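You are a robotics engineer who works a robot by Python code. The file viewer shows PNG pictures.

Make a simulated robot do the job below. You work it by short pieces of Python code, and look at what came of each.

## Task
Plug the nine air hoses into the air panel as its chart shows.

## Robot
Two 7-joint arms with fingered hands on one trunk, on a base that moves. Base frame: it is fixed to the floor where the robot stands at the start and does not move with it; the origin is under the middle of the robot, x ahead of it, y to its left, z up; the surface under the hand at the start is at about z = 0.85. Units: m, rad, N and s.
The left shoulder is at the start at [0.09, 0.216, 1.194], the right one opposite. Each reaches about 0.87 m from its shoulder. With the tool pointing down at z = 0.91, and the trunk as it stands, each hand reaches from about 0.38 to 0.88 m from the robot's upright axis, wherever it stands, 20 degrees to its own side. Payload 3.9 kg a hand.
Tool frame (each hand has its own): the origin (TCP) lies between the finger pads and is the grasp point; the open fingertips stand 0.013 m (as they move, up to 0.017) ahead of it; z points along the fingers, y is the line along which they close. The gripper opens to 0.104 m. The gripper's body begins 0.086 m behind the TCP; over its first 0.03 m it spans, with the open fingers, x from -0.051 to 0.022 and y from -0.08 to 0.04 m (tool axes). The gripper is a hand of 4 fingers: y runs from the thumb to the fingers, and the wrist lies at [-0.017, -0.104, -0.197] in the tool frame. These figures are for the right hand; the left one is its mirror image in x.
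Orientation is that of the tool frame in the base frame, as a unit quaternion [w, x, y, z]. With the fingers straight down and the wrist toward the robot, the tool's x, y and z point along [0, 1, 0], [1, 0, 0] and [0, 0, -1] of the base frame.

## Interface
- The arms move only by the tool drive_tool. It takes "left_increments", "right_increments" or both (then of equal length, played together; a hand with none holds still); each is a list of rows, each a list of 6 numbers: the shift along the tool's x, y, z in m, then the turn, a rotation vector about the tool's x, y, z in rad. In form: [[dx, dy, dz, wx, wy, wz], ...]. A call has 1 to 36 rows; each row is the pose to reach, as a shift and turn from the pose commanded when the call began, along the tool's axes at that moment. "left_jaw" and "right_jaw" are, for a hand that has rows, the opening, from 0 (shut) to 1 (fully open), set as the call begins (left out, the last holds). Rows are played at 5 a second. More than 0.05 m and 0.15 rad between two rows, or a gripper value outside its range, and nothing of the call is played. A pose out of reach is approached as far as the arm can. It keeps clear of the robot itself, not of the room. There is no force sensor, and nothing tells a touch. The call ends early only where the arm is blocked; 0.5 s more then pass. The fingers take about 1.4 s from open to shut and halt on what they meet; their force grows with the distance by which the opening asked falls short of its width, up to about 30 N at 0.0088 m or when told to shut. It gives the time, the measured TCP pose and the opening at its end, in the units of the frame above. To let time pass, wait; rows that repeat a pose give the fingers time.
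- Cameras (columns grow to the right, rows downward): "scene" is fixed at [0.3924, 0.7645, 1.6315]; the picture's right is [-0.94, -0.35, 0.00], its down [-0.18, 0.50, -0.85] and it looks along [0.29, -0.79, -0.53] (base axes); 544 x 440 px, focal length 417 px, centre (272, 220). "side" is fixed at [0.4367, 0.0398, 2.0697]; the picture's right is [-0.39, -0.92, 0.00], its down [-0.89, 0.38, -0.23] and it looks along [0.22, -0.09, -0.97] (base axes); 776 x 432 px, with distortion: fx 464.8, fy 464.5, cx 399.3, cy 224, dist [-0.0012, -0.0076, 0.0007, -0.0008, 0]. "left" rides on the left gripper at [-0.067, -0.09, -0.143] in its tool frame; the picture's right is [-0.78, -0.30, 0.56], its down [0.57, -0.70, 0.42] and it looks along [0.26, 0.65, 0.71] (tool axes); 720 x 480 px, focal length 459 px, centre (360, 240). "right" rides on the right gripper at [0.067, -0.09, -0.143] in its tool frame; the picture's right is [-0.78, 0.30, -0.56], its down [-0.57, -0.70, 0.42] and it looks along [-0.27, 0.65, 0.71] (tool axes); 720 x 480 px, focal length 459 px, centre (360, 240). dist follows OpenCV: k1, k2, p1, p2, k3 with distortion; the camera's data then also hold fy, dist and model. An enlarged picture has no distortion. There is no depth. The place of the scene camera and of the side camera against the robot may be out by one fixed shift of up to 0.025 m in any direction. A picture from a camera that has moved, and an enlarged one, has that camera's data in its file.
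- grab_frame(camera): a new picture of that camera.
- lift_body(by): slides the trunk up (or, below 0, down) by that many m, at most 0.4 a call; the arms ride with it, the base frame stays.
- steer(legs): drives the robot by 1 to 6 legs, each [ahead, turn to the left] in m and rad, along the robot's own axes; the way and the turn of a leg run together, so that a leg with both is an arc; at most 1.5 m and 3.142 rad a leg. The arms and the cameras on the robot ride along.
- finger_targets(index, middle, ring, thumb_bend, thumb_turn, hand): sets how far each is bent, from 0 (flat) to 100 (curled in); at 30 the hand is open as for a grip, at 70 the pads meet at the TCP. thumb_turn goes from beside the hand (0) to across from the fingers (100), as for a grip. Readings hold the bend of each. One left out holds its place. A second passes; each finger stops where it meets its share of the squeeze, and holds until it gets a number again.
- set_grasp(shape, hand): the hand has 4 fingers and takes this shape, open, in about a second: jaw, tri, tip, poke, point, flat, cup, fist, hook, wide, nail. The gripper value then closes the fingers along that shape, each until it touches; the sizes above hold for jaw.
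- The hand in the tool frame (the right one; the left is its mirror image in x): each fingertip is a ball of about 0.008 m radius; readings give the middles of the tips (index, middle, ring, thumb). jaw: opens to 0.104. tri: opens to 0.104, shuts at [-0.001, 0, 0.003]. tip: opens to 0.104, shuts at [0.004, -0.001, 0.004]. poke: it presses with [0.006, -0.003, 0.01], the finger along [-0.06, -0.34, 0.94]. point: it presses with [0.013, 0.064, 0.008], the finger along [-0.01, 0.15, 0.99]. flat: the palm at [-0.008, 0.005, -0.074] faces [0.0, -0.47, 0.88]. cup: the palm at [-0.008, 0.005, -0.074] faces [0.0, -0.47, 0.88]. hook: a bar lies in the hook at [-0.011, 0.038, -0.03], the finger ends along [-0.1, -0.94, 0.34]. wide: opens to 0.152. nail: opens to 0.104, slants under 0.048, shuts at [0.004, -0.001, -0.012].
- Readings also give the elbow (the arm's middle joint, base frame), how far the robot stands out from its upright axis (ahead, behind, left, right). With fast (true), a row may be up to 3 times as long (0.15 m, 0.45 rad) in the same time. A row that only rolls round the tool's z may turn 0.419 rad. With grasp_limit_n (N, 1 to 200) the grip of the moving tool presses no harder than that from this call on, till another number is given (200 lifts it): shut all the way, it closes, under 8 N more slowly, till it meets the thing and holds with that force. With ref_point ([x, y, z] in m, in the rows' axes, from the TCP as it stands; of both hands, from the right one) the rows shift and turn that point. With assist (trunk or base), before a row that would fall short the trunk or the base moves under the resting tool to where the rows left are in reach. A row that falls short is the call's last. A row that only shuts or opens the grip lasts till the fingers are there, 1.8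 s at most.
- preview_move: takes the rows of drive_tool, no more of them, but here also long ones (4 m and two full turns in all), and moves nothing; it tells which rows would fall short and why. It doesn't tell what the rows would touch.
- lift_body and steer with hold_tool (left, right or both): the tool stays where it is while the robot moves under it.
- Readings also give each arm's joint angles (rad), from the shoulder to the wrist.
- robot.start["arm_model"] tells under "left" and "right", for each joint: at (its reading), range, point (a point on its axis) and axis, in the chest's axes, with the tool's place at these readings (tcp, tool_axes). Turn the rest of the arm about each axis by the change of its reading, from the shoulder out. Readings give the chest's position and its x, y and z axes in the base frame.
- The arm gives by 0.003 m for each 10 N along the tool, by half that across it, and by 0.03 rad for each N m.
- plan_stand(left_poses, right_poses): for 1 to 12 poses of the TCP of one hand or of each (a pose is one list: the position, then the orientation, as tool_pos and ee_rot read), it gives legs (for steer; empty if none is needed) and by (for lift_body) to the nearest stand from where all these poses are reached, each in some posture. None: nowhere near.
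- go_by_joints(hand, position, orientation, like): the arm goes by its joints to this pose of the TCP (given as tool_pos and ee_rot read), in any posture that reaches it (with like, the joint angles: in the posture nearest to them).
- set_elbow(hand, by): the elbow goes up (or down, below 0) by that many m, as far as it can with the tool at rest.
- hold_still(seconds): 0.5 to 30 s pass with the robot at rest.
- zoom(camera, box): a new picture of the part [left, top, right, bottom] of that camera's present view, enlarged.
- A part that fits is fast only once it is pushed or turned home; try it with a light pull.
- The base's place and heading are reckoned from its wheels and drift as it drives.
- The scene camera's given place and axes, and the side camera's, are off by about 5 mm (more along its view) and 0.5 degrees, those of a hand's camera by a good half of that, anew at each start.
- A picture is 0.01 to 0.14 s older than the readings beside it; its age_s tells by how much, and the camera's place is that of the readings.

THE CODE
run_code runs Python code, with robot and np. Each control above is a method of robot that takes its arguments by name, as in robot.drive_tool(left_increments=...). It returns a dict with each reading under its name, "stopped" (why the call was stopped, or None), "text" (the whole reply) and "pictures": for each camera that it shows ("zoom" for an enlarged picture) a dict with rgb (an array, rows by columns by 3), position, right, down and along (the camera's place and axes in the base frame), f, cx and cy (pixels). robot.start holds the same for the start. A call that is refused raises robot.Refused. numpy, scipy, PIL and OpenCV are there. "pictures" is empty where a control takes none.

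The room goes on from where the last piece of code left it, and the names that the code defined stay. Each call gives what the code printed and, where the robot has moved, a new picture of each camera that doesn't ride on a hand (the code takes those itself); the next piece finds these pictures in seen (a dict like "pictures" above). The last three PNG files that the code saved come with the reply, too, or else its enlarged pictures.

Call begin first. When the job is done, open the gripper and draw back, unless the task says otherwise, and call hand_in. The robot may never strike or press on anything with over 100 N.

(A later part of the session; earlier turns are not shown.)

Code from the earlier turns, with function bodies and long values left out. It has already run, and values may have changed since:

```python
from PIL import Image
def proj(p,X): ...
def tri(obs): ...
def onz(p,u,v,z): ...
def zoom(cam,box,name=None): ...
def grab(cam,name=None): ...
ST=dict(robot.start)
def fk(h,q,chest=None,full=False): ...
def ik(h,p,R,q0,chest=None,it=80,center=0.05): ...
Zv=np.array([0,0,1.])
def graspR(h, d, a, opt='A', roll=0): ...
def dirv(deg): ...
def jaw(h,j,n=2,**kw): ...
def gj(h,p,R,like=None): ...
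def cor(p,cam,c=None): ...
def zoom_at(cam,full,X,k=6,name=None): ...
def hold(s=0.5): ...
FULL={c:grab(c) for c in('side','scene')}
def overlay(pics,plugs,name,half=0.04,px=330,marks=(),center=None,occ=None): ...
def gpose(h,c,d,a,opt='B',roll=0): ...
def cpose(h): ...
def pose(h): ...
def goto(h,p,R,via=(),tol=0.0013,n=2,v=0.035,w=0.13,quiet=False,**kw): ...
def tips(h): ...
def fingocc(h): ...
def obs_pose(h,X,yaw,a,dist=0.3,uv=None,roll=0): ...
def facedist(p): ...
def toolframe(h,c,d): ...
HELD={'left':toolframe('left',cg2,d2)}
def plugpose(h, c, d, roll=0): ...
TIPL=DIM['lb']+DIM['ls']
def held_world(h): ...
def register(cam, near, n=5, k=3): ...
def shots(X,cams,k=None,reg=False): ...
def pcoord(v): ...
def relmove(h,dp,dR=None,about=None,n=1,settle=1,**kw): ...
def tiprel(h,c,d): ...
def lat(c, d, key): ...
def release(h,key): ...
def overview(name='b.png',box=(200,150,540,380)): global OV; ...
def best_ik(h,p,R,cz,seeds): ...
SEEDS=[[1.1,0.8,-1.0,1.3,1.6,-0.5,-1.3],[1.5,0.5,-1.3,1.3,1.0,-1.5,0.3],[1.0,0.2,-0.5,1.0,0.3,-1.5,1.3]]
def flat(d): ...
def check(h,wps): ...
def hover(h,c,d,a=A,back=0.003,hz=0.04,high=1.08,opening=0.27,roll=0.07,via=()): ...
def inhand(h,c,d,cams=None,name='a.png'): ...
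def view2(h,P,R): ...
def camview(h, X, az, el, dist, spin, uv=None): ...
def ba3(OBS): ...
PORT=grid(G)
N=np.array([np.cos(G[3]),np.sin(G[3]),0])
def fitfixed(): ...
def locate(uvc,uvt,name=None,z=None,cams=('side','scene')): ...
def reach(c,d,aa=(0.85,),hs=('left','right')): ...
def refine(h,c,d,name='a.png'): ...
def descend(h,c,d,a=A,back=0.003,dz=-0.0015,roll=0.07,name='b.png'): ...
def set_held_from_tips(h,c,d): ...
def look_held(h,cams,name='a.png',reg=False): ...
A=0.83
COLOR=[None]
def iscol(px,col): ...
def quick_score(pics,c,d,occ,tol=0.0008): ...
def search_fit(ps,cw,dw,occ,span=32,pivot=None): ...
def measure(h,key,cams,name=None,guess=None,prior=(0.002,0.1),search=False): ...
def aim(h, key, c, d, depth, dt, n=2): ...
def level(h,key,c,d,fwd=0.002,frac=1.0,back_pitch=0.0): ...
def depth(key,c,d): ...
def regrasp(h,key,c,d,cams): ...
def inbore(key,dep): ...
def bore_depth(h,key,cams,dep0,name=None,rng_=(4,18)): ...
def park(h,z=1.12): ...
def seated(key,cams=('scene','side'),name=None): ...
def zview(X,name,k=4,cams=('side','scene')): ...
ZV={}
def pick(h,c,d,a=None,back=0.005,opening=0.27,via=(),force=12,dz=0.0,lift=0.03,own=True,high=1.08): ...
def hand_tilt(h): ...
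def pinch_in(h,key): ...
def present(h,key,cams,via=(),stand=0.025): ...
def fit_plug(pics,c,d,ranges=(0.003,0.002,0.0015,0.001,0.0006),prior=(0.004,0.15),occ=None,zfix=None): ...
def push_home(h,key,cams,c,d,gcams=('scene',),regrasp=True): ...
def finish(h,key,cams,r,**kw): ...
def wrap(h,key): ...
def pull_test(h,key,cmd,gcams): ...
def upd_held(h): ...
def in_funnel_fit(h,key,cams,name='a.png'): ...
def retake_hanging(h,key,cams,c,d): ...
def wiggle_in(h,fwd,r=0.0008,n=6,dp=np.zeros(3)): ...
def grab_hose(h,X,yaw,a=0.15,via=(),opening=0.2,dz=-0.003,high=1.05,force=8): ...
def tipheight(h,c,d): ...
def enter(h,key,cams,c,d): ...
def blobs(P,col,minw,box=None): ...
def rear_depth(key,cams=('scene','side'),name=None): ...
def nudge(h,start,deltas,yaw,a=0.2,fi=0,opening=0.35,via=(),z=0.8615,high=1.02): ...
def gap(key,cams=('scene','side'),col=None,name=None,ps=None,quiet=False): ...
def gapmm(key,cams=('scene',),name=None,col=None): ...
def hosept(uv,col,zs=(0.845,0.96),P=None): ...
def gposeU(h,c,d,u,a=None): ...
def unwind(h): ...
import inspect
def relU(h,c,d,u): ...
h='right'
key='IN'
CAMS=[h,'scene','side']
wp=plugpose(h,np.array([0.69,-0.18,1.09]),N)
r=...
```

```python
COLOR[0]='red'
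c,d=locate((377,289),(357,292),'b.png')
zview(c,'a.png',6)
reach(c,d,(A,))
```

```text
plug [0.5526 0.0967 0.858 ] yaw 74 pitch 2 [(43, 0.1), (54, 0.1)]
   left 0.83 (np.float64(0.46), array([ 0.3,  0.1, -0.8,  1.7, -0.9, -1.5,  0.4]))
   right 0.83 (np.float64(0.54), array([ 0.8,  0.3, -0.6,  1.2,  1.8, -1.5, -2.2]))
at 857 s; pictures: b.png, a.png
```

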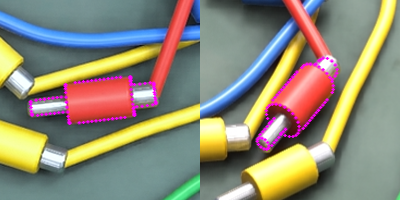

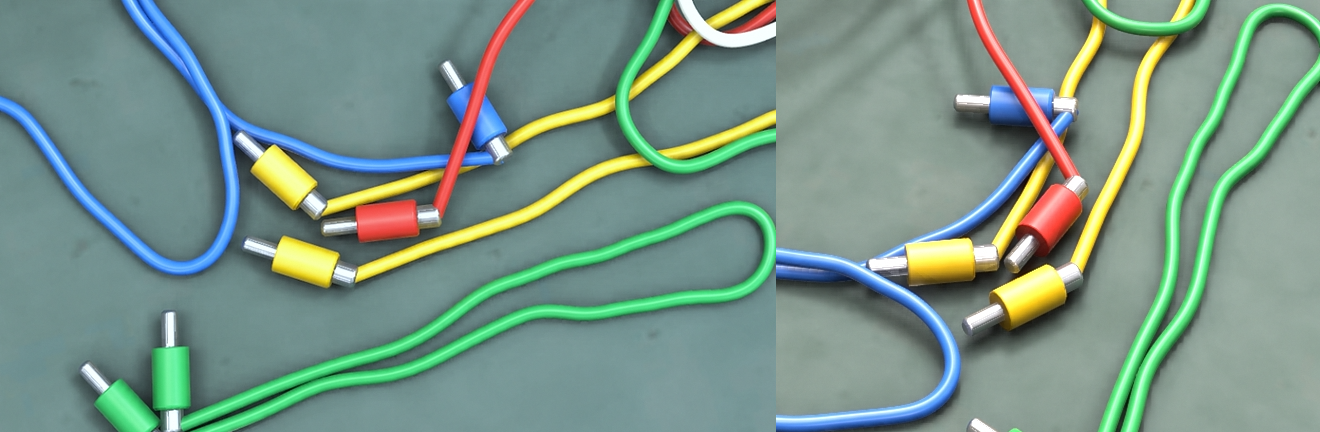

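```python
for uv in [(398,272),(404,254),(411,236),(418,222),(427,210),(436,200)]:
    print(uv,hosept(uv,'red'))
for uv in [(330,168),(370,177),(400,183),(440,192),(475,198)]:
    print('W',uv,hosept(uv,'white'))
for uv in [(380,235),(350,220),(404,254),(330,230)]: print(uv,onz(OV,*uv,0.855))
zview(onz(OV,410,230,0.86),'a.png',5)
```

```text
(398, 272) []
(404, 254) []
(411, 236) [(array([0.5422, 0.0898, 0.8605]), 13.0)]
(418, 222) [(array([0.5472, 0.0849, 0.854 ]), 19.0), (array([0.5453, 0.0841, 0.8755]), 2.5)]
(427, 210) [(array([0.5507, 0.0795, 0.851 ]), 12.5), (array([0.549 , 0.0788, 0.8695]), 10.0)]
(436, 200) [(array([0.5536, 0.0743, 0.8455]), 2.0), (array([0.553 , 0.0741, 0.8525]), 4.0), (array([0.5518, 0.0738, 0.8655]), 14.0)]
W (330, 168) [(array([0.5849, 0.112 , 0.8465]), 4.0), (array([0.5831, 0.1111, 0.862 ]), 1.5), (array([0.5724, 0.1057, 0.9525]), 1.5)]
W (370, 177) [(array([0.5719, 0.0962, 0.8685]), 2.0), (array([0.5659, 0.0936, 0.9235]), 2.0)]
W (400, 183) [(array([0.561, 0.084, 0.901]), 1.5), (array([0.5599, 0.0836, 0.912 ]), 3.5)]
W (440, 192) [(array([0.5514, 0.0701, 0.896 ]), 8.0), (array([0.5488, 0.0693, 0.924 ]), 3.5), (array([0.5459, 0.0685, 0.954 ]), 2.5)]
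W (475, 198) [(array([0.5397, 0.0568, 0.9365]), 1.5)]
(380, 235) [0.6209 0.065  0.855 ]
(350, 220) [0.6572 0.0959 0.855 ]
(404, 254) [0.5829 0.0442 0.855 ]
(330, 230) [0.6552 0.1271 0.855 ]
at 857 s; pictures: a.png
```

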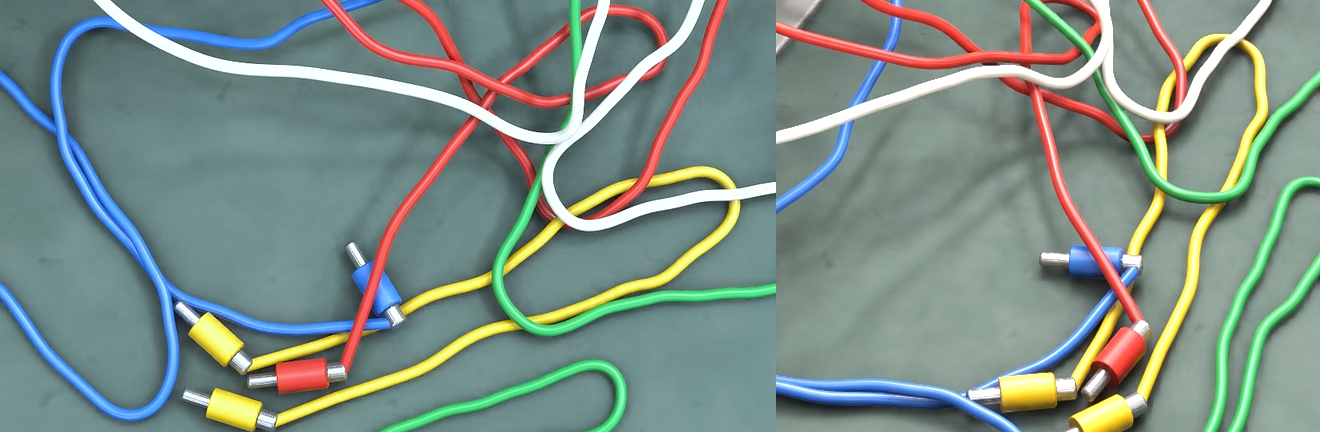

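```python
for uv in [(355,340),(366,305),(378,268),(390,232),(403,208),(420,187),(445,155),(470,122),(520,70)]:
    print(uv,hosept(uv,'red'))
for uv in [(200,58),(300,73),(400,91),(480,113),(550,137)]:
    print('W',uv,hosept(uv,'white',zs=(0.85,1.0)))
zview(onz(OV,410,230,0.86),'a.png',5)
```

```text
(355, 340) [(array([0.5583, 0.0644, 0.8625]), 15.0)]
(366, 305) [(array([0.5724, 0.0521, 0.866 ]), 9.0)]
(378, 268) [(array([0.5871, 0.0389, 0.8715]), 7.5), (array([0.5774, 0.0389, 0.9515]), 8.5)]
(390, 232) [(array([0.6015, 0.0259, 0.876 ]), 8.0), (array([0.6003, 0.026 , 0.885 ]), 2.0), (array([0.5924, 0.0266, 0.9435]), 8.0)]
(403, 208) [(array([0.6099, 0.0148, 0.8795]), 9.0), (array([0.6081, 0.0151, 0.892 ]), 5.5), (array([0.6021, 0.0159, 0.9345]), 8.5)]
(420, 187) [(array([0.6165, 0.0024, 0.88  ]), 10.5), (array([0.6146, 0.0028, 0.893 ]), 5.0), (array([0.6102, 0.0037, 0.923 ]), 8.0), (array([0.6053, 0.0047, 0.956 ]), 7.5)]
(445, 155) [(array([ 0.6266, -0.0162,  0.882 ]), 9.5), (array([ 0.6247, -0.0156,  0.894 ]), 5.0), (array([ 0.6228, -0.015 ,  0.9065]), 8.0), (array([ 0.6184, -0.0138,  0.9345]), 8.0)]
(470, 122) [(array([ 0.6366, -0.0348,  0.8875]), 16.0), (array([ 0.6321, -0.0331,  0.915 ]), 8.0), (array([ 0.6249, -0.0304,  0.9585]), 2.5)]
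(520, 70) [(array([ 0.6575, -0.0728,  0.855 ]), 10.0), (array([ 0.6517, -0.0698,  0.8875]), 31.0), (array([ 0.6446, -0.0662,  0.928 ]), 3.5)]
W (200, 58) [(array([0.7108, 0.0805, 0.944 ]), 11.0)]
W (300, 73) [(array([0.6864, 0.0372, 0.932 ]), 10.0)]
W (400, 91) [(array([ 0.6602, -0.0062,  0.9195]), 10.0)]
W (480, 113) [(array([ 0.6378, -0.041 ,  0.8945]), 7.0), (array([ 0.6214, -0.0344,  0.993 ]), 12.5)]
W (550, 137) [(array([ 0.6124, -0.0698,  0.8905]), 22.5), (array([ 0.6075, -0.0667,  0.924 ]), 26.0), (array([ 0.6006, -0.0624,  0.972 ]), 1.5)]
at 857 s; pictures: a.png
```

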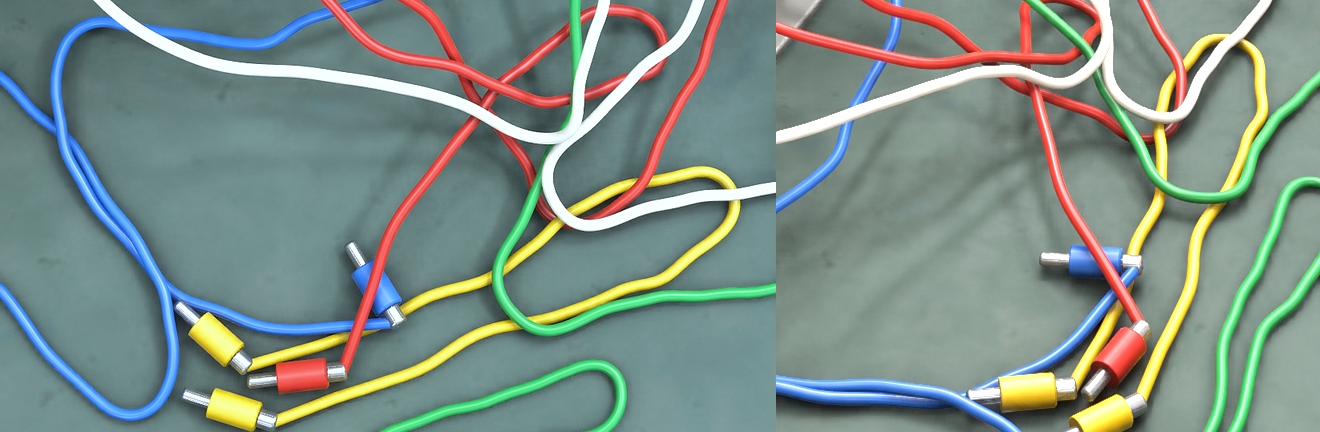

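```python
X=np.array([0.606,0.020,0.878])
for yaw in(-50,-75,-95):
    for a in (0.1,0.3):
        print(yaw,a,[best_ik(hh,*gpose(hh,X+Zv*0.03,dirv(yaw),a),1.15,SEEDS+[[0.9,1.0,-1.3,1.6,-0.1,0.5,0.8]]) for hh in('left','right')])
print(ST['left_joint angles'],ST['right_joint angles'])
p,R=gpose('left',X,dirv(-50),0.2); p2,R2=gpose('left',X+np.array([0.012,-0.005,0.06]),dirv(-92),0.2)
print(check('left',[(np.array([0.58,0.25,1.1]),graspR('left',dirv(-20),0.4,'B')),(np.r_[p[:2],1.05],R),(p,R),(p+Zv*0.06,R),(p2,R2),(p2-Zv*0.06,R2)]))
zview(onz(OV,410,230,0.86),'a.png',5)
```

```text
-50 0.1 [(np.float64(0.56), array([ 1.4,  0.6, -1.5,  0.7, -0.7,  1.4,  1.2])), (np.float64(0.68), array([ 0.9,  0.6, -1. ,  1.8,  0.5, -1.3,  0.8]))]
-50 0.3 [(np.float64(0.74), array([ 1.3,  0.7, -1.4,  1. , -0.7,  1.3,  1.1])), (np.float64(0.65), array([ 1.1,  0.7, -1.2,  1.9,  0.4, -1.3,  1. ]))]
-75 0.1 [(np.float64(0.1), array([ 1.4,  0.2, -0.8,  0.6,  1.8, -1.9, -2. ])), (np.float64(0.53), array([ 1.2,  0.6, -1.3,  1.8,  0.6, -1.5,  1.5]))]
-75 0.3 [(np.float64(0.28), array([ 1.4,  0.4, -1.6,  0.4, -0.6,  1.7,  0.7])), (np.float64(0.4), array([ 1.3,  0.5, -1.4,  1.7,  0.5, -1.6,  1.4]))]
-95 0.1 [None, (np.float64(0.32), array([ 1.3,  0.5, -1.4,  1.7,  0.7, -1.7,  1.8]))]
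-95 0.3 [None, (np.float64(0.25), array([ 1.4,  0.4, -1.5,  1.6,  0.8, -1.8,  1.7]))]
[0.562, 2.107, -1.094, 1.642, 0.106, 0.464, 0.681] [2.14, 2.157, -2.149, 1.773, -0.892, 0.714, 1.445]
PREVIEW left hand would fall short: row 5, 6 (row 5: the arm is stretched; short by 0.006 m and 0.349 rad; no clear posture reaches the last pose from here; it does with the base 0.1 m ahead and 0.0 to the left; it does with the tool turned by [0.122, -0.506, 0.087] rad about the base axes; with assist the robot looks for a place from which the rows are in
False
at 857 s; pictures: scene, side, a.png
```

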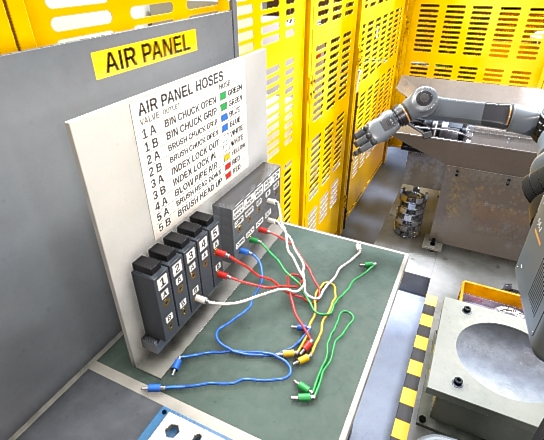

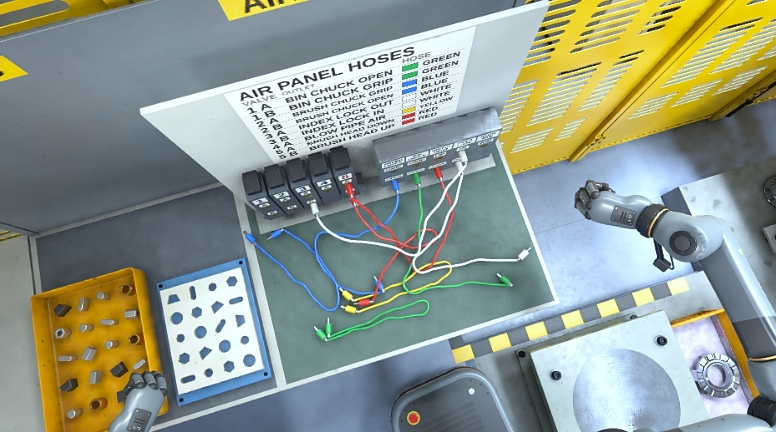

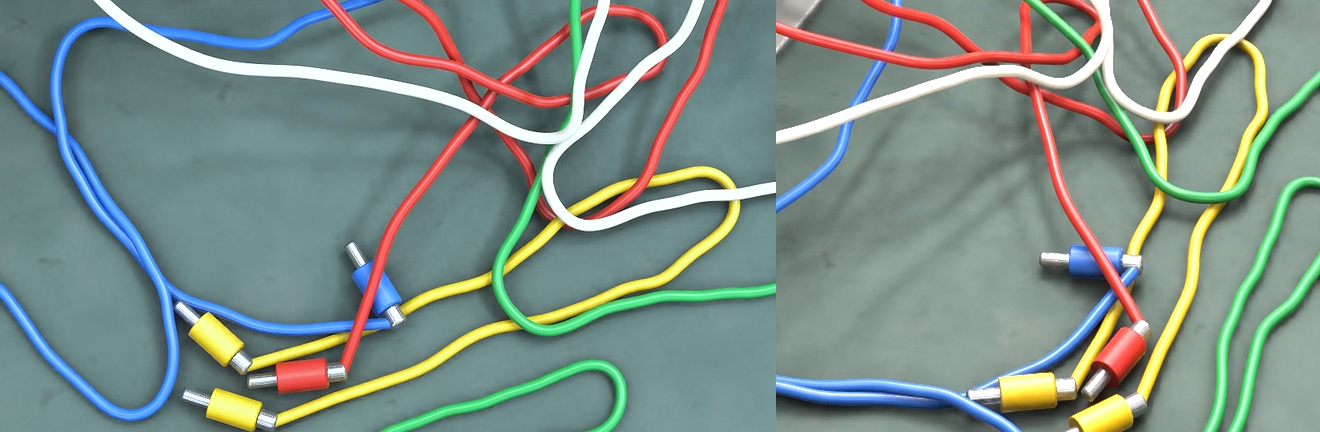

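```python
def gjs(h,p,R,like):
    ch=ST['chest position']; q0=np.array(ST[h+'_joint angles']); q1,e,mg=ik(h,p,R,like,ch,center=0.0)
    P=np.array([fk(h,q0+(q1-q0)*s,ch)[0] for s in np.linspace(0,1,15)])
    print('gjs',np.round(q1,2),'xmax %.3f zmin %.3f'%(P[:,0].max(),P[:,2].min()),'y',P[:,1].min().round(2),P[:,1].max().round(2))
    if e>0.002 or P[:,0].max()>0.69 or P[:,2].min()<1.03: print('unsafe'); return False
    gj(h,p,R,q1); return True
h='right'
if gjs(h,np.array([0.58,-0.25,1.12]),graspR(h,dirv(-30),0.3,'B'),[1.2,1.5,-1.2,2.0,1.0,-1.0,0.0]):
    p,R=gpose(h,X,dirv(-50),0.1); p2,R2=gpose(h,X+np.array([0.012,-0.005,0.06]),dirv(-92),0.1)
    if check(h,[(np.r_[p[:2],1.05],R),(p,R),(p+Zv*0.06,R),(p2,R2),(p2-Zv*0.06,R2)]):
        print(grab_hose(h,X,-50,a=0.1,opening=0.2,dz=-0.002,force=10))
```

```text
gjs [ 1.3   1.64 -1.02  2.05  1.82 -0.96 -0.38] xmax 0.675 zmin 1.120 y -0.45 -0.25
right gj None [0.5802, -0.2483, 1.1194] [1.293, 1.632, -1.0, 2.049, 1.817, -0.963, -0.374]
0.0 [[0.0069, 0.0055, 0.0055], [-0.0106, -0.0033, -0.0506], [-0.0301, -0.0069, -0.0586], [-0.0008, -0.0082, 0.0037]]
True
at 869 s; pictures: scene, side, a.png
```

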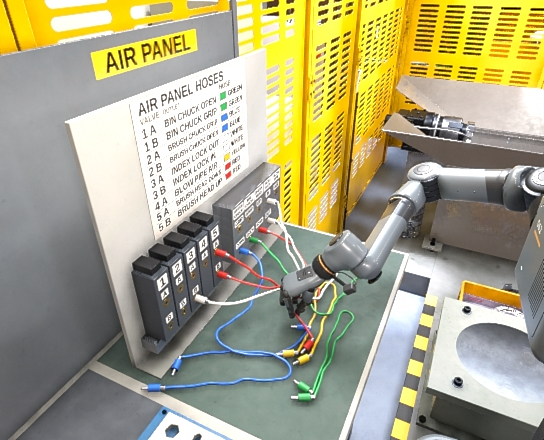

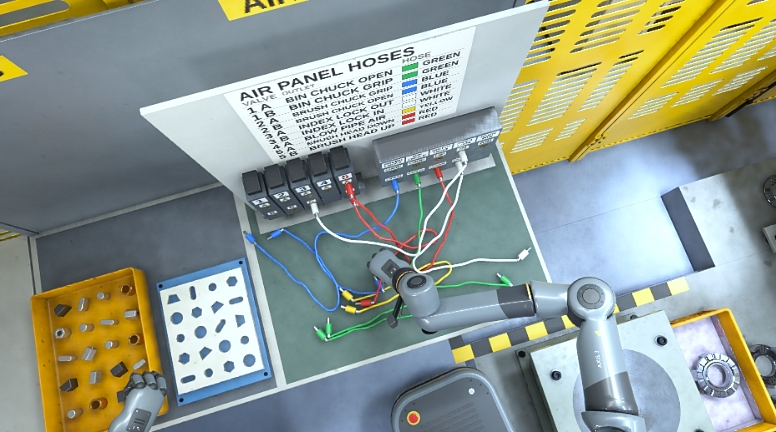

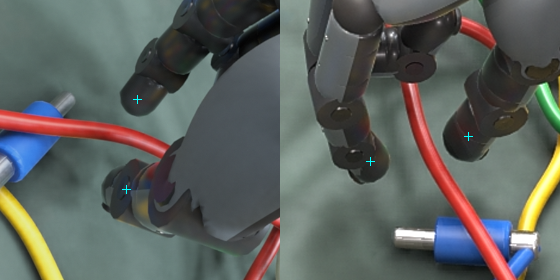

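```python
relmove(h,Zv*0.05,n=8); hold(1.0)
p,R=pose(h)
zs=[cor(zoom_at('scene',FULL['scene'],np.array([0.59,0.06,0.89]),5),'scene'),grab('right')]
Image.fromarray(np.hstack([np.asarray(z['rgb']).astype('uint8')[:432] for z in zs])).save('a.png'); print(ST['right_gripper_width'])
```

```text
0.0
at 872 s; pictures: scene, side, a.png
```

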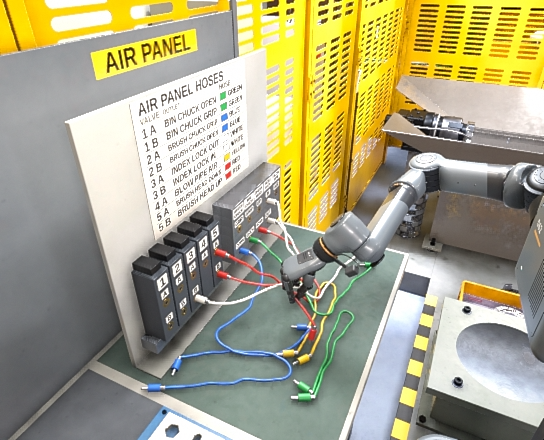

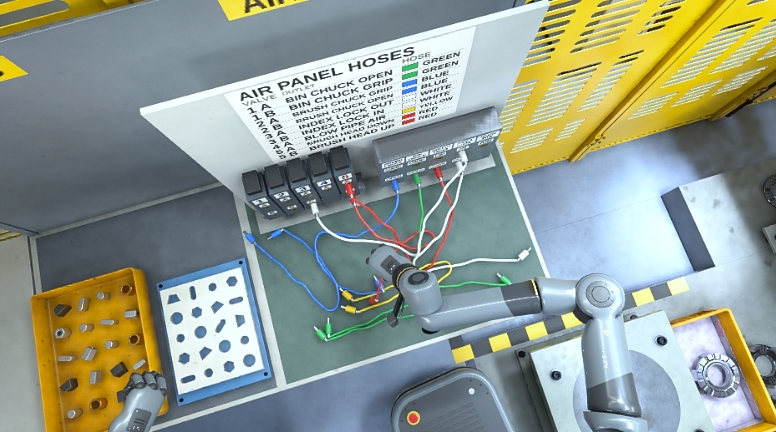

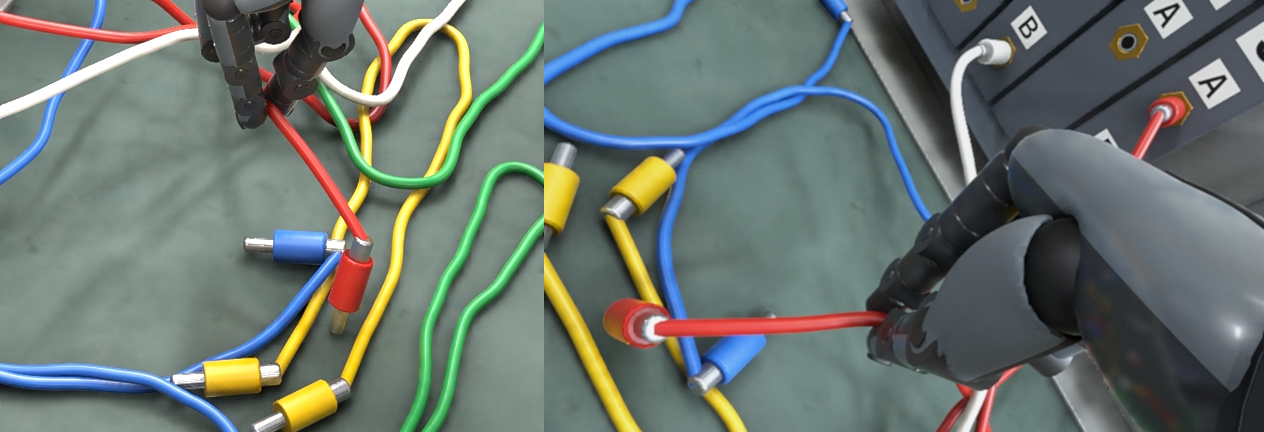

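```python
relmove(h,Zv*0.025,n=5)
p2,R2=gpose(h,np.array([0.638,0.036,0.951]),dirv(-92),0.1)
goto(h,p2,R2,v=0.006,w=0.06,n=0); hold(2.5)
zs=[cor(zoom_at('scene',FULL['scene'],np.array([0.62,0.09,0.89]),5),'scene'),grab('right')]
Image.fromarray(np.hstack([np.asarray(z['rgb']).astype('uint8')[:432] for z in zs])).save('a.png'); ZZ=zs
```

```text
right at [0.6373 0.0325 0.9556] err 1.3mm 0.007rad q [1.344, 0.449, -1.342, 1.543, 0.689, -1.607, 1.662]
at 881 s; pictures: scene, side, a.png
```

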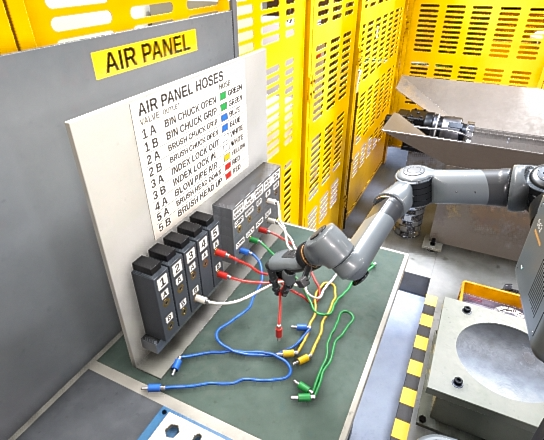

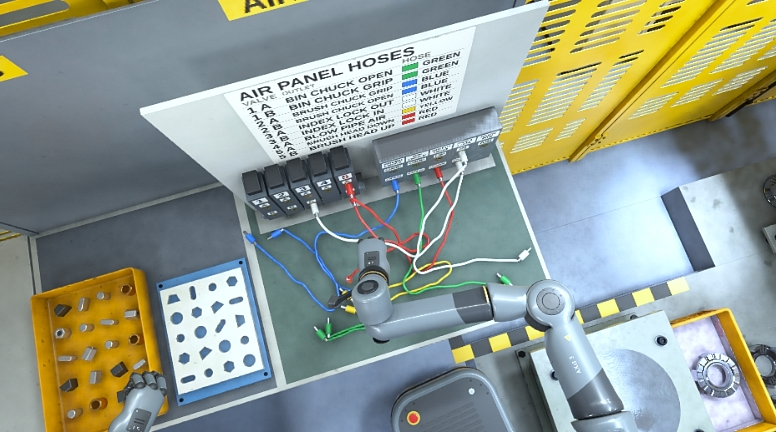

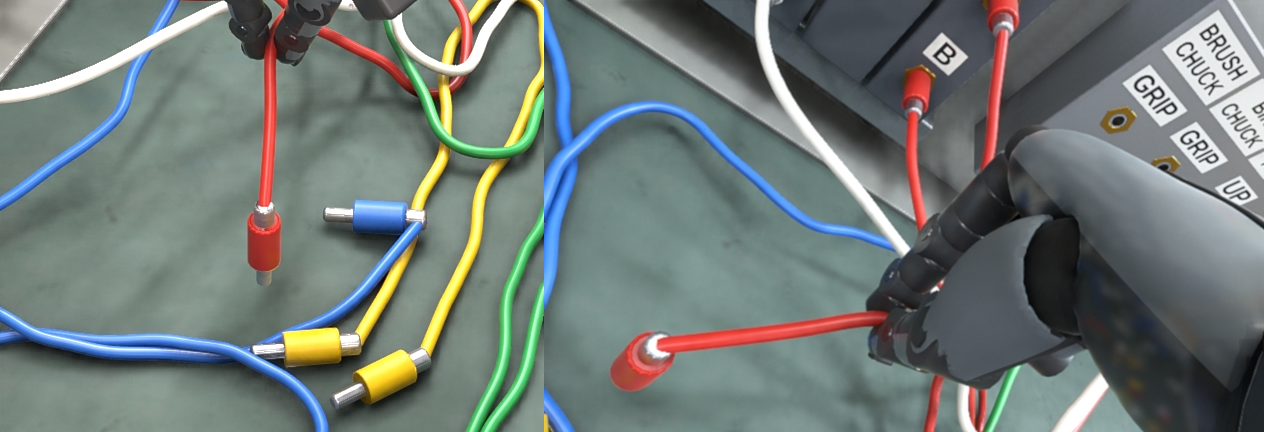

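```python
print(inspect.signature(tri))
ps=shots(np.array([0.63,0.105,0.89]),['scene','right','side'])
c0=onz(ZZ[0],264,241,0.895); 
best=None
for z in (0.885,0.895,0.905):
    c,d,q=fit_plug(ps,onz(ZZ[0],264,241,z),-Zv); print(c,d,q)
    if best is None or sum(a for a,b in q)>best[0]: best=(sum(a for a,b in q),c,d)
_,c,d=best
overlay(ps,[(c,d)],'a.png',px=260)
tipz=c[2]-TIPL; print('tip above mat',tipz-0.851)
```

```text
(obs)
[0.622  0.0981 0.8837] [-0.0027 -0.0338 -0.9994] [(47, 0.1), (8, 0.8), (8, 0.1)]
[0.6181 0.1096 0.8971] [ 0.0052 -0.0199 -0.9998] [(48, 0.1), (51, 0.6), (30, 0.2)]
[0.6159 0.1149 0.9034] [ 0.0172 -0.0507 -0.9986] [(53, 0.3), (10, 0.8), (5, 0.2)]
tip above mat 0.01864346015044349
at 881 s; pictures: a.png
```

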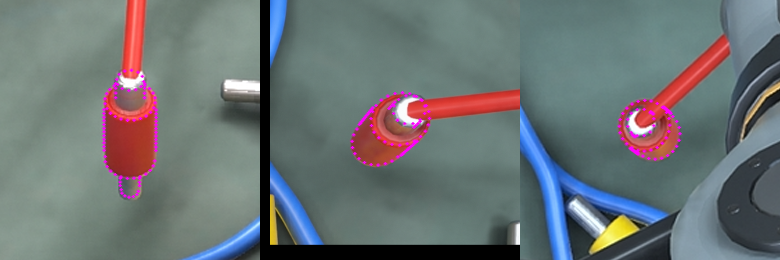

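```python
relmove(h,np.array([0.024,0.0,0]),n=8); hold(1.0)
relmove(h,np.array([0,0,-0.021]),n=5)
relmove(h,np.array([-0.016,-0.016,-0.015]),n=5)
relmove(h,np.array([-0.016,-0.016,-0.03]),n=6)
hold(0.5)
zs=[cor(zoom_at('scene',FULL['scene'],np.array([0.62,0.09,0.87]),5),'scene'),grab('right')]
Image.fromarray(np.hstack([np.asarray(z['rgb']).astype('uint8')[:432] for z in zs])).save('a.png'); ZZ=zs; print(pose(h)[0])
```

```text
[0.6298 0.0011 0.8884]
at 889 s; pictures: scene, side, a.png
```

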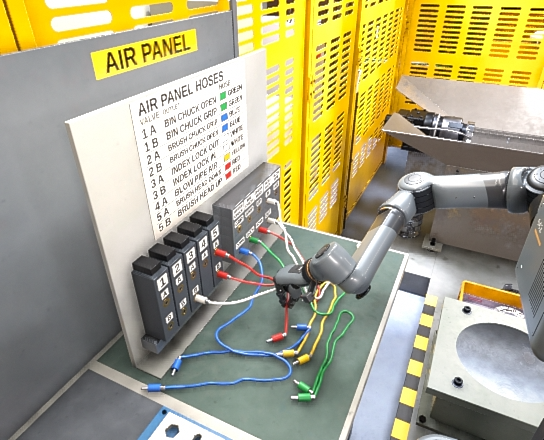

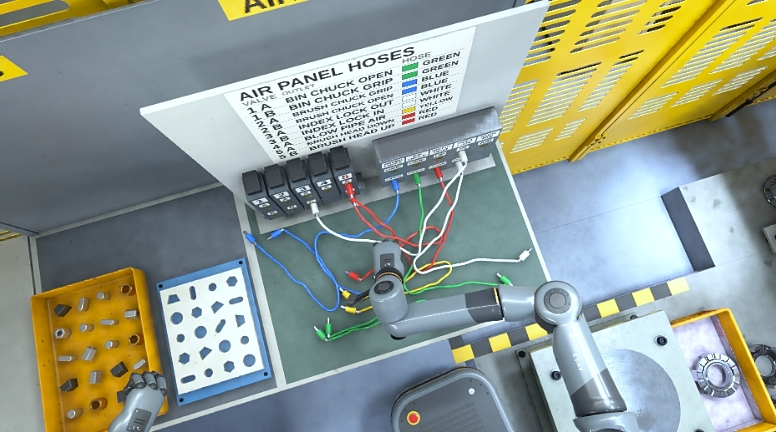

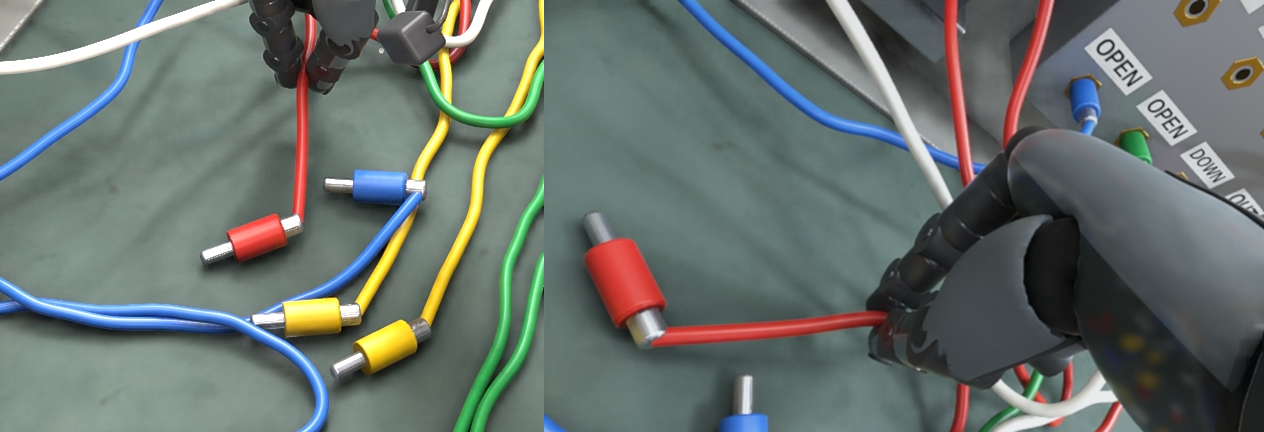

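```python
jaw(h,0.22,3); relmove(h,Zv*0.04,n=5); p,R=pose(h)
goto(h,np.array([0.58,-0.22,1.10]),graspR(h,dirv(-10),A,'B'),via=[(p+Zv*0.1,R)],n=0)
overview('a.png')
```

```text
right at [ 0.5814 -0.22    1.1007] err 1.5mm 0.007rad q [1.337, 1.799, -1.316, 2.353, 1.326, -0.424, -0.539]
at 896 s; pictures: scene, side, a.png
```

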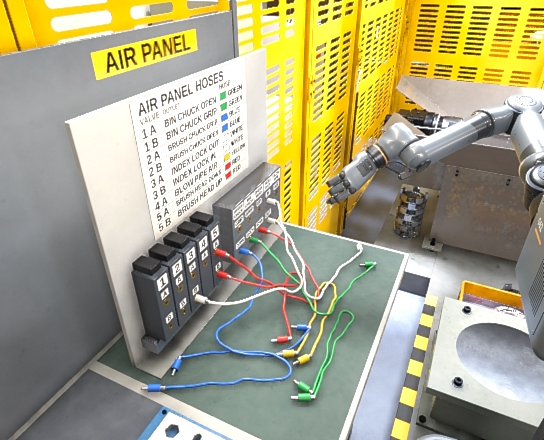

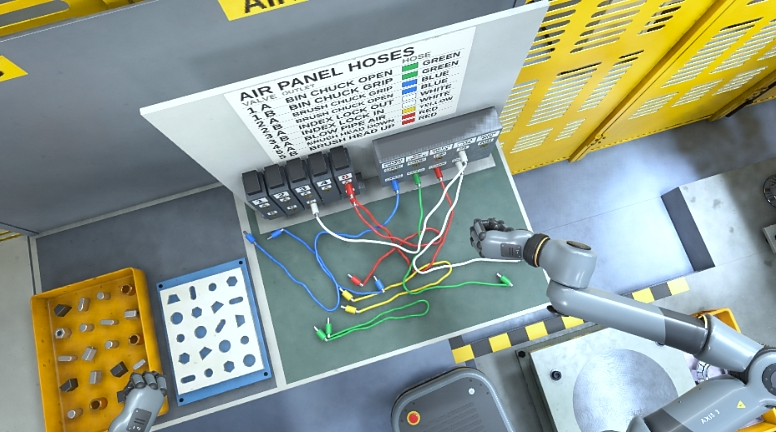

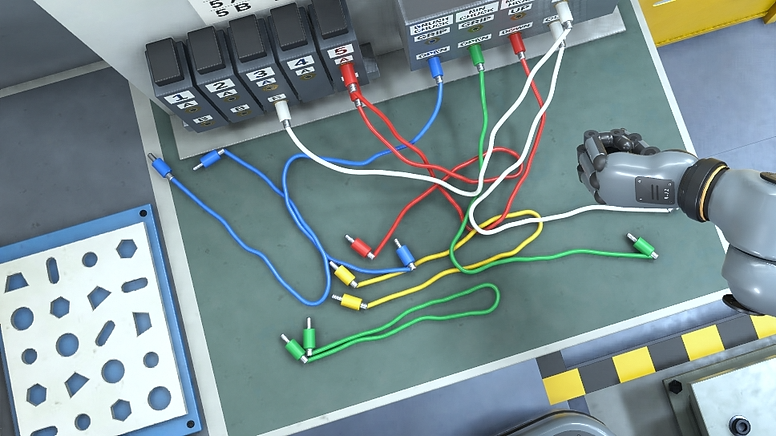

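```python
COLOR[0]='red'; h='right'; key='UP'; CAMS=[h,'scene','side']
c,d=locate((361,248),(346,236),'c.png'); c[2]=min(c[2],0.859)
print(pick(h,c,d,back=0.007,high=0.99))
```

```text
plug [0.6136 0.0955 0.8585] yaw 27 pitch -2 [(35, 0.1), (56, 0.1)]
own cam: shift [-2.   1.3 -0.2] dyaw 1.9 [(39, 0.0)]
index [-7.6 16.6  8.1] thumb [ -7.9 -18.1   6.4] middle [-34.5  -9.5  50.6]
index [-8.6 15.1  0.2] thumb [ -5.  -11.2   4.3] middle [-38.9  -5.9  48.7]
held: shift [-0.9  0.2  1.5] turn 8.7 [(12, 1.3), (22, 0.2), (32, 0.2)] 0.0046
index [-7.2 12.4 -1.3] thumb [ -5.5 -14.2   1.6] middle [-36.6  -9.   54.9]
True
at 910 s; pictures: scene, side, c.png, a.png, b.png
```

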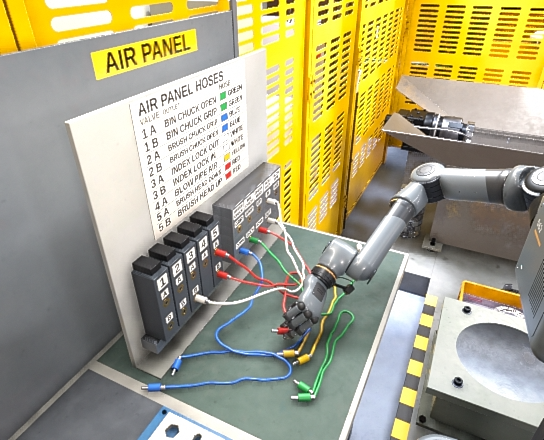

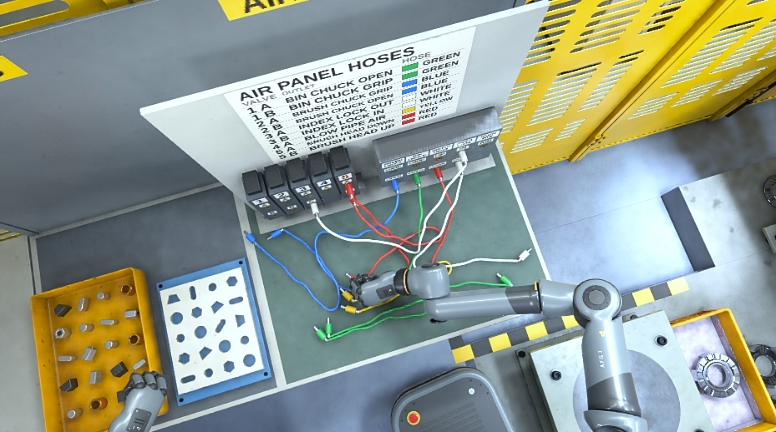

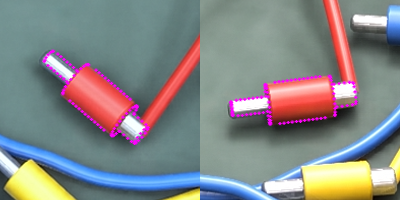

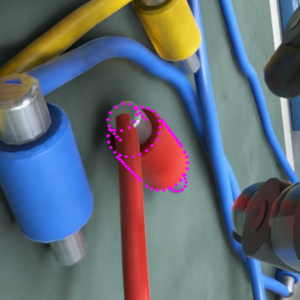

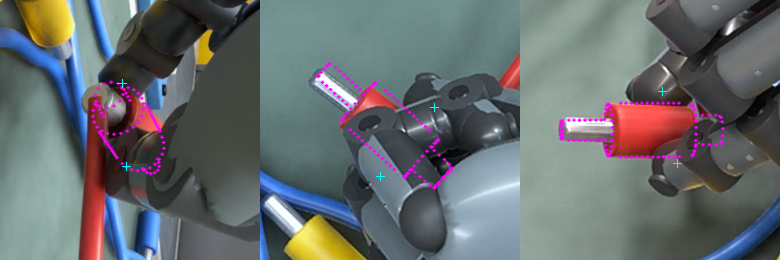

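```python
hold(0.5)
cw,dw=held_world(h); ps=shots(cw,[h,'side','scene']); tp=tips(h)
c1,d1,q=search_fit(ps,cw,dw,fingocc(h),pivot=(tp[0]+tp[3])/2); print(c1,d1,q,ST['right_gripper_width'],ST['right_fingertips']); tiprel(h,c1,d1)
overlay(ps,[(c1,d1)],'a.png',px=330,marks=[tp[0],tp[3]])
```

```text
[0.612  0.0979 0.8902] [0.8296 0.5111 0.225 ] [(24, 0.8), (26, 0.1), (39, 0.2)] 0.0046 [[0.0083, 0.0114, 0.0052], [-0.0105, -0.0016, -0.0577], [-0.0302, -0.0055, -0.0631], [-0.0016, -0.0134, 0.0024]]
index [-6.3 12.2 -1.2] thumb [ -7.2 -14.5   2.1] middle [-31.2  -5.3  58.4]
at 911 s; pictures: scene, side, a.png
```

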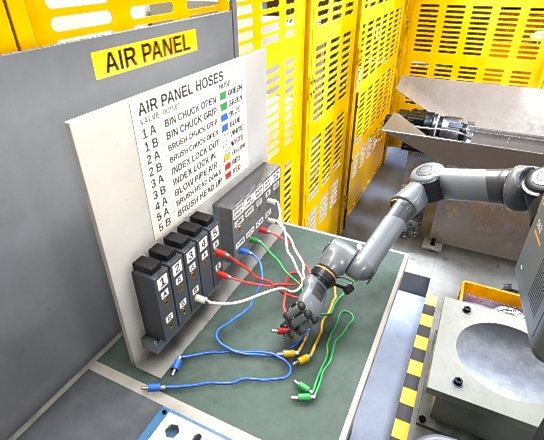

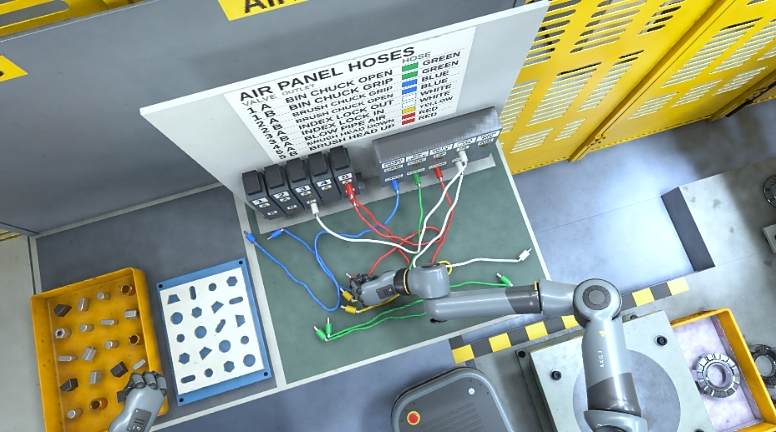

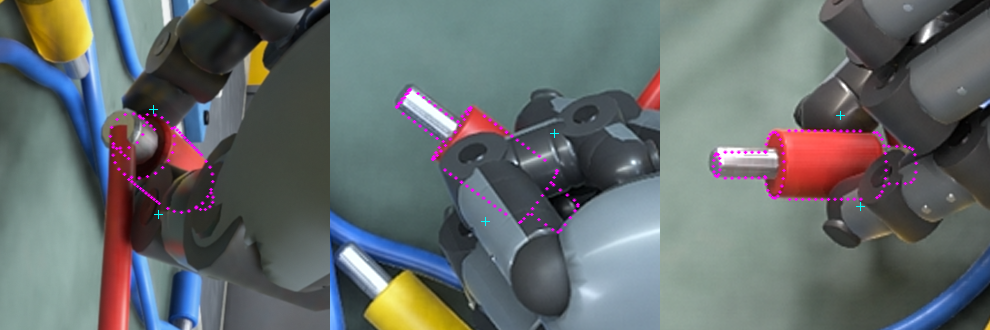

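```python
HELD[h]=toolframe(h,c1,d1)
wps=[plugpose(h,np.array([0.60,0.03,0.97]),dirv(15)),plugpose(h,np.array([0.62,-0.07,1.02]),dirv(0)),plugpose(h,np.array([0.68,-0.16,1.05]),N)]
if check(h,wps):
    goto(h,*wps[-1],via=wps[:-1],v=0.015,w=0.08,n=0); hold(0.5)
    overview('a.png'); look_held(h,CAMS,'b.png')
    z=zoom('scene',(190,180,360,350)); Image.fromarray(z['rgb']).save('c.png')
```

```text
right at [ 0.6726 -0.1587  1.0569] err 2.7mm 0.006rad q [1.098, 1.3, -1.051, 1.963, 1.168, -0.592, -0.204]
held: shift [-0.  -0.1 -0.6] turn 5.9 [(29, 0.5), (21, 0.1), (1, 0.0)] 0.0046
index [-6.7 12.1  0.2] thumb [ -6.5 -14.6   3.1] middle [-25.1  -7.1  61.6]
at 917 s; pictures: scene, side, a.png, b.png, c.png
```

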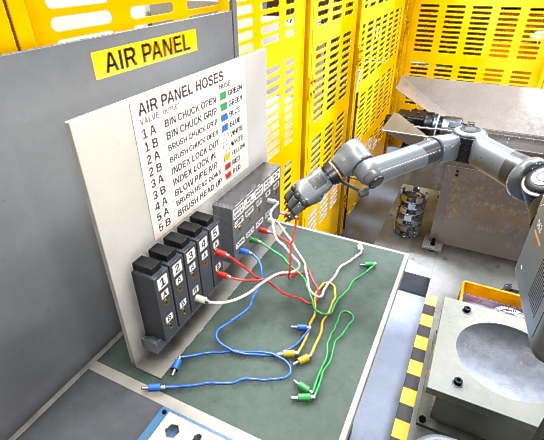

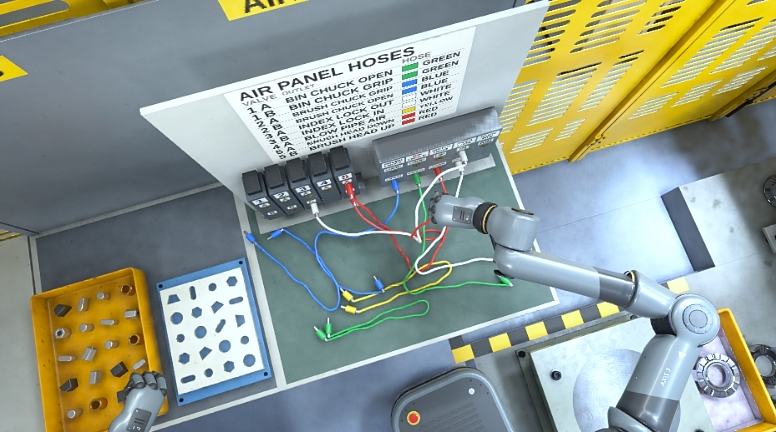

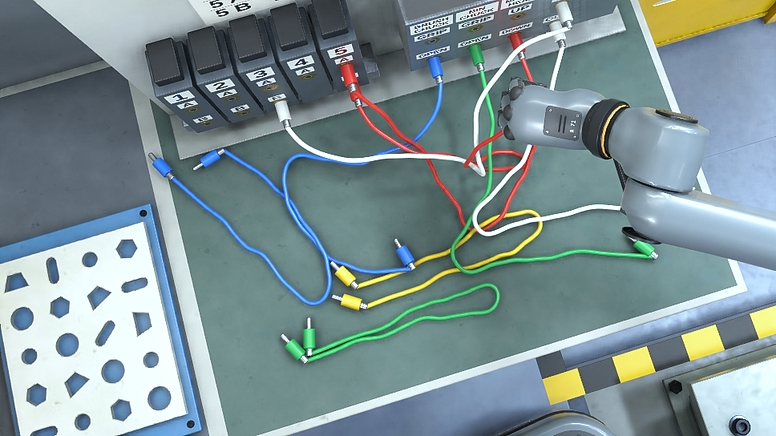

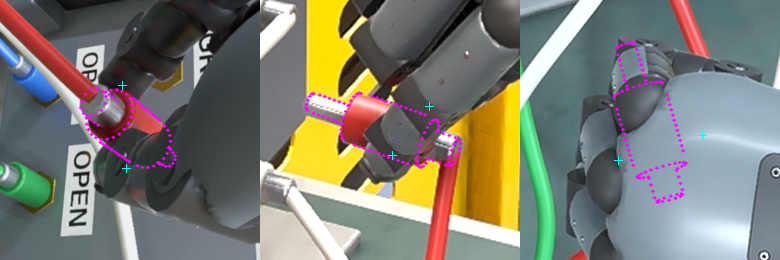

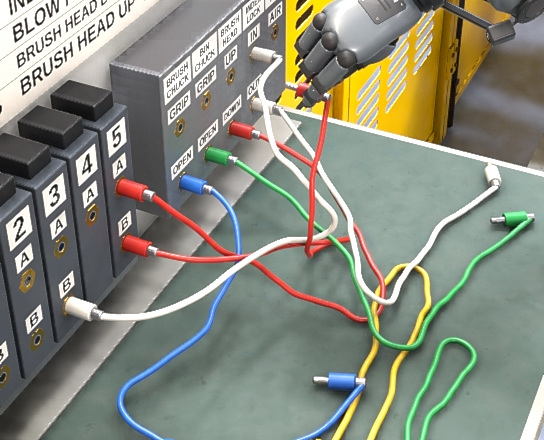

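```python
zview(np.array([0.72,-0.19,0.99]),'a.png',6)
print(proj(ZV['side'],PORT['UP']),proj(ZV['scene'],PORT['UP']))
```

```text
[370.2051  29.7116] [152.5649 122.6067]
at 917 s; pictures: a.png
```

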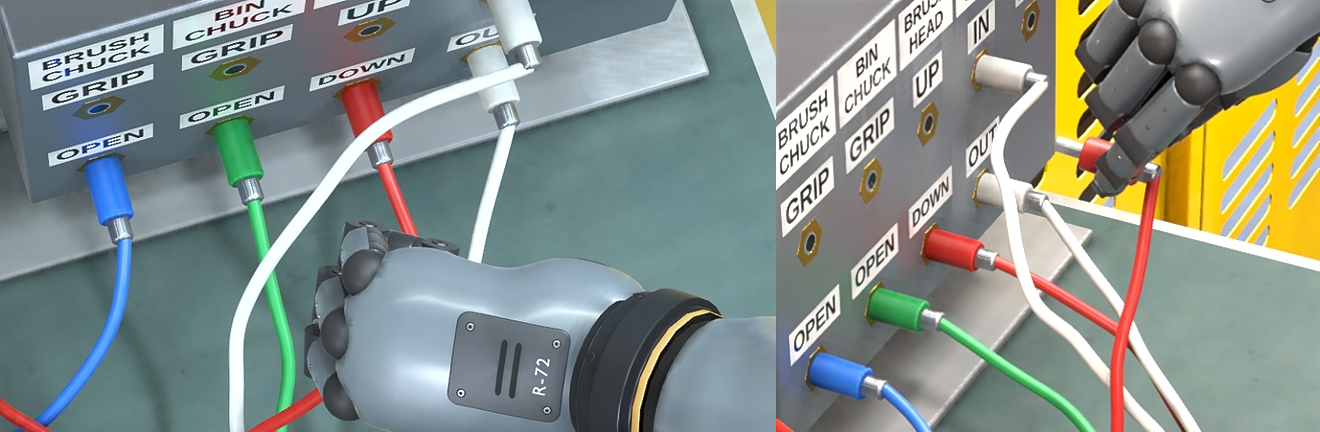

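```python
for uv in [(490,80),(440,98),(390,118),(350,155),(310,205),(270,262),(240,320),(236,400)]:
    print(uv,[(np.round(pcoord(x-PORT['UP'])*1000),w) for x,w in hosept(uv,'white',zs=(0.9,1.06))])
zview(np.array([0.72,-0.19,0.99]),'a.png',6)
```

```text
(490, 80) [(array([  -1.,  -65., -107.]), 26.5), (array([-14., -55., -65.]), 22.0), (array([-36., -39.,   2.]), 18.5), (array([-40., -36.,  17.]), 6.5)]
(440, 98) [(array([-25., -26., -37.]), 32.5), (array([-37., -18.,   3.]), 25.5), (array([-48., -11.,  36.]), 8.5)]
(390, 118) [(array([-30.,  -1., -26.]), 11.5), (array([-40.,   5.,   3.]), 32.0)]
(350, 155) [(array([ -14.,    5., -114.]), 1.5), (array([-53.,  27.,  12.]), 55.5)]
(310, 205) [(array([ -32.,   29., -113.]), 15.5), (array([-38.,  33., -91.]), 11.0), (array([-57.,  43., -25.]), 32.0), (array([-66.,  47.,   4.]), 20.5)]
(270, 262) [(array([-68.,  62., -54.]), 52.0), (array([-82.,  69.,  -3.]), 33.5), (array([-90.,  72.,  26.]), 6.0)]
(240, 320) [(array([-97.,  85., -21.]), 13.0), (array([-106.,   89.,   13.]), 42.0), (array([-112.,   92.,   38.]), 3.5)]
(236, 400) [(array([-126.,   96.,  -32.]), 11.0), (array([-136.,  100.,   10.]), 9.0)]
at 917 s; pictures: a.png
```

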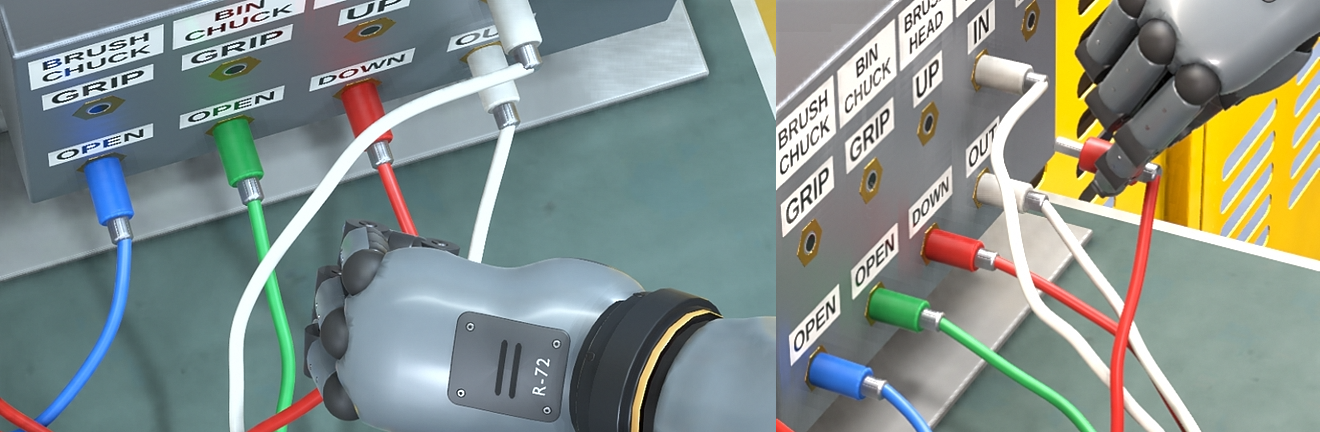

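```python
upd_held(h)
wps=[plugpose(h,PORT[key]-N*(TIPL+0.06)+Zv*0.035,N),plugpose(h,PORT[key]-N*(TIPL+0.016)+Zv*0.035,N)]
if check(h,wps+[plugpose(h,PORT[key]-N*(TIPL-0.02),N)]):
    goto(h,*wps[-1],via=wps[:-1],v=0.012,w=0.08,n=1); hold(0.5)
    zview(np.array([0.74,-0.2,1.01]),'a.png',6)
    c,d=measure(h,key,CAMS,'b.png',search=True); tiprel(h,c,d); print(hand_tilt(h))
```

```text
held: shift [-0.1 -0.1 -0.4] turn 5.4 [(29, 0.3), (21, 0.0), (3, 0.0)] 0.0046
index [-6.5 12.2  0. ] thumb [ -6.6 -14.5   2.9] middle [-25.6  -6.8  61.3]
right at [ 0.7392 -0.2061  1.063 ] err 1.1mm 0.009rad q [1.196, 1.162, -1.019, 1.567, 1.614, -0.703, -0.674]
UP tip [-15.9  -1.3  35.2] ang [-0.8 -1.5] dev [-0.3 -0.7  0.3] [(28, 0.3), (24, 0.3), (4, 0.1)] w 0.0046 S
index [-6.4 12.9 -0.4] thumb [ -6.2 -13.8   2.3] middle [-27.2  -6.9  60.1]
0.5186828789965192
at 921 s; pictures: scene, side, a.png, b.png
```

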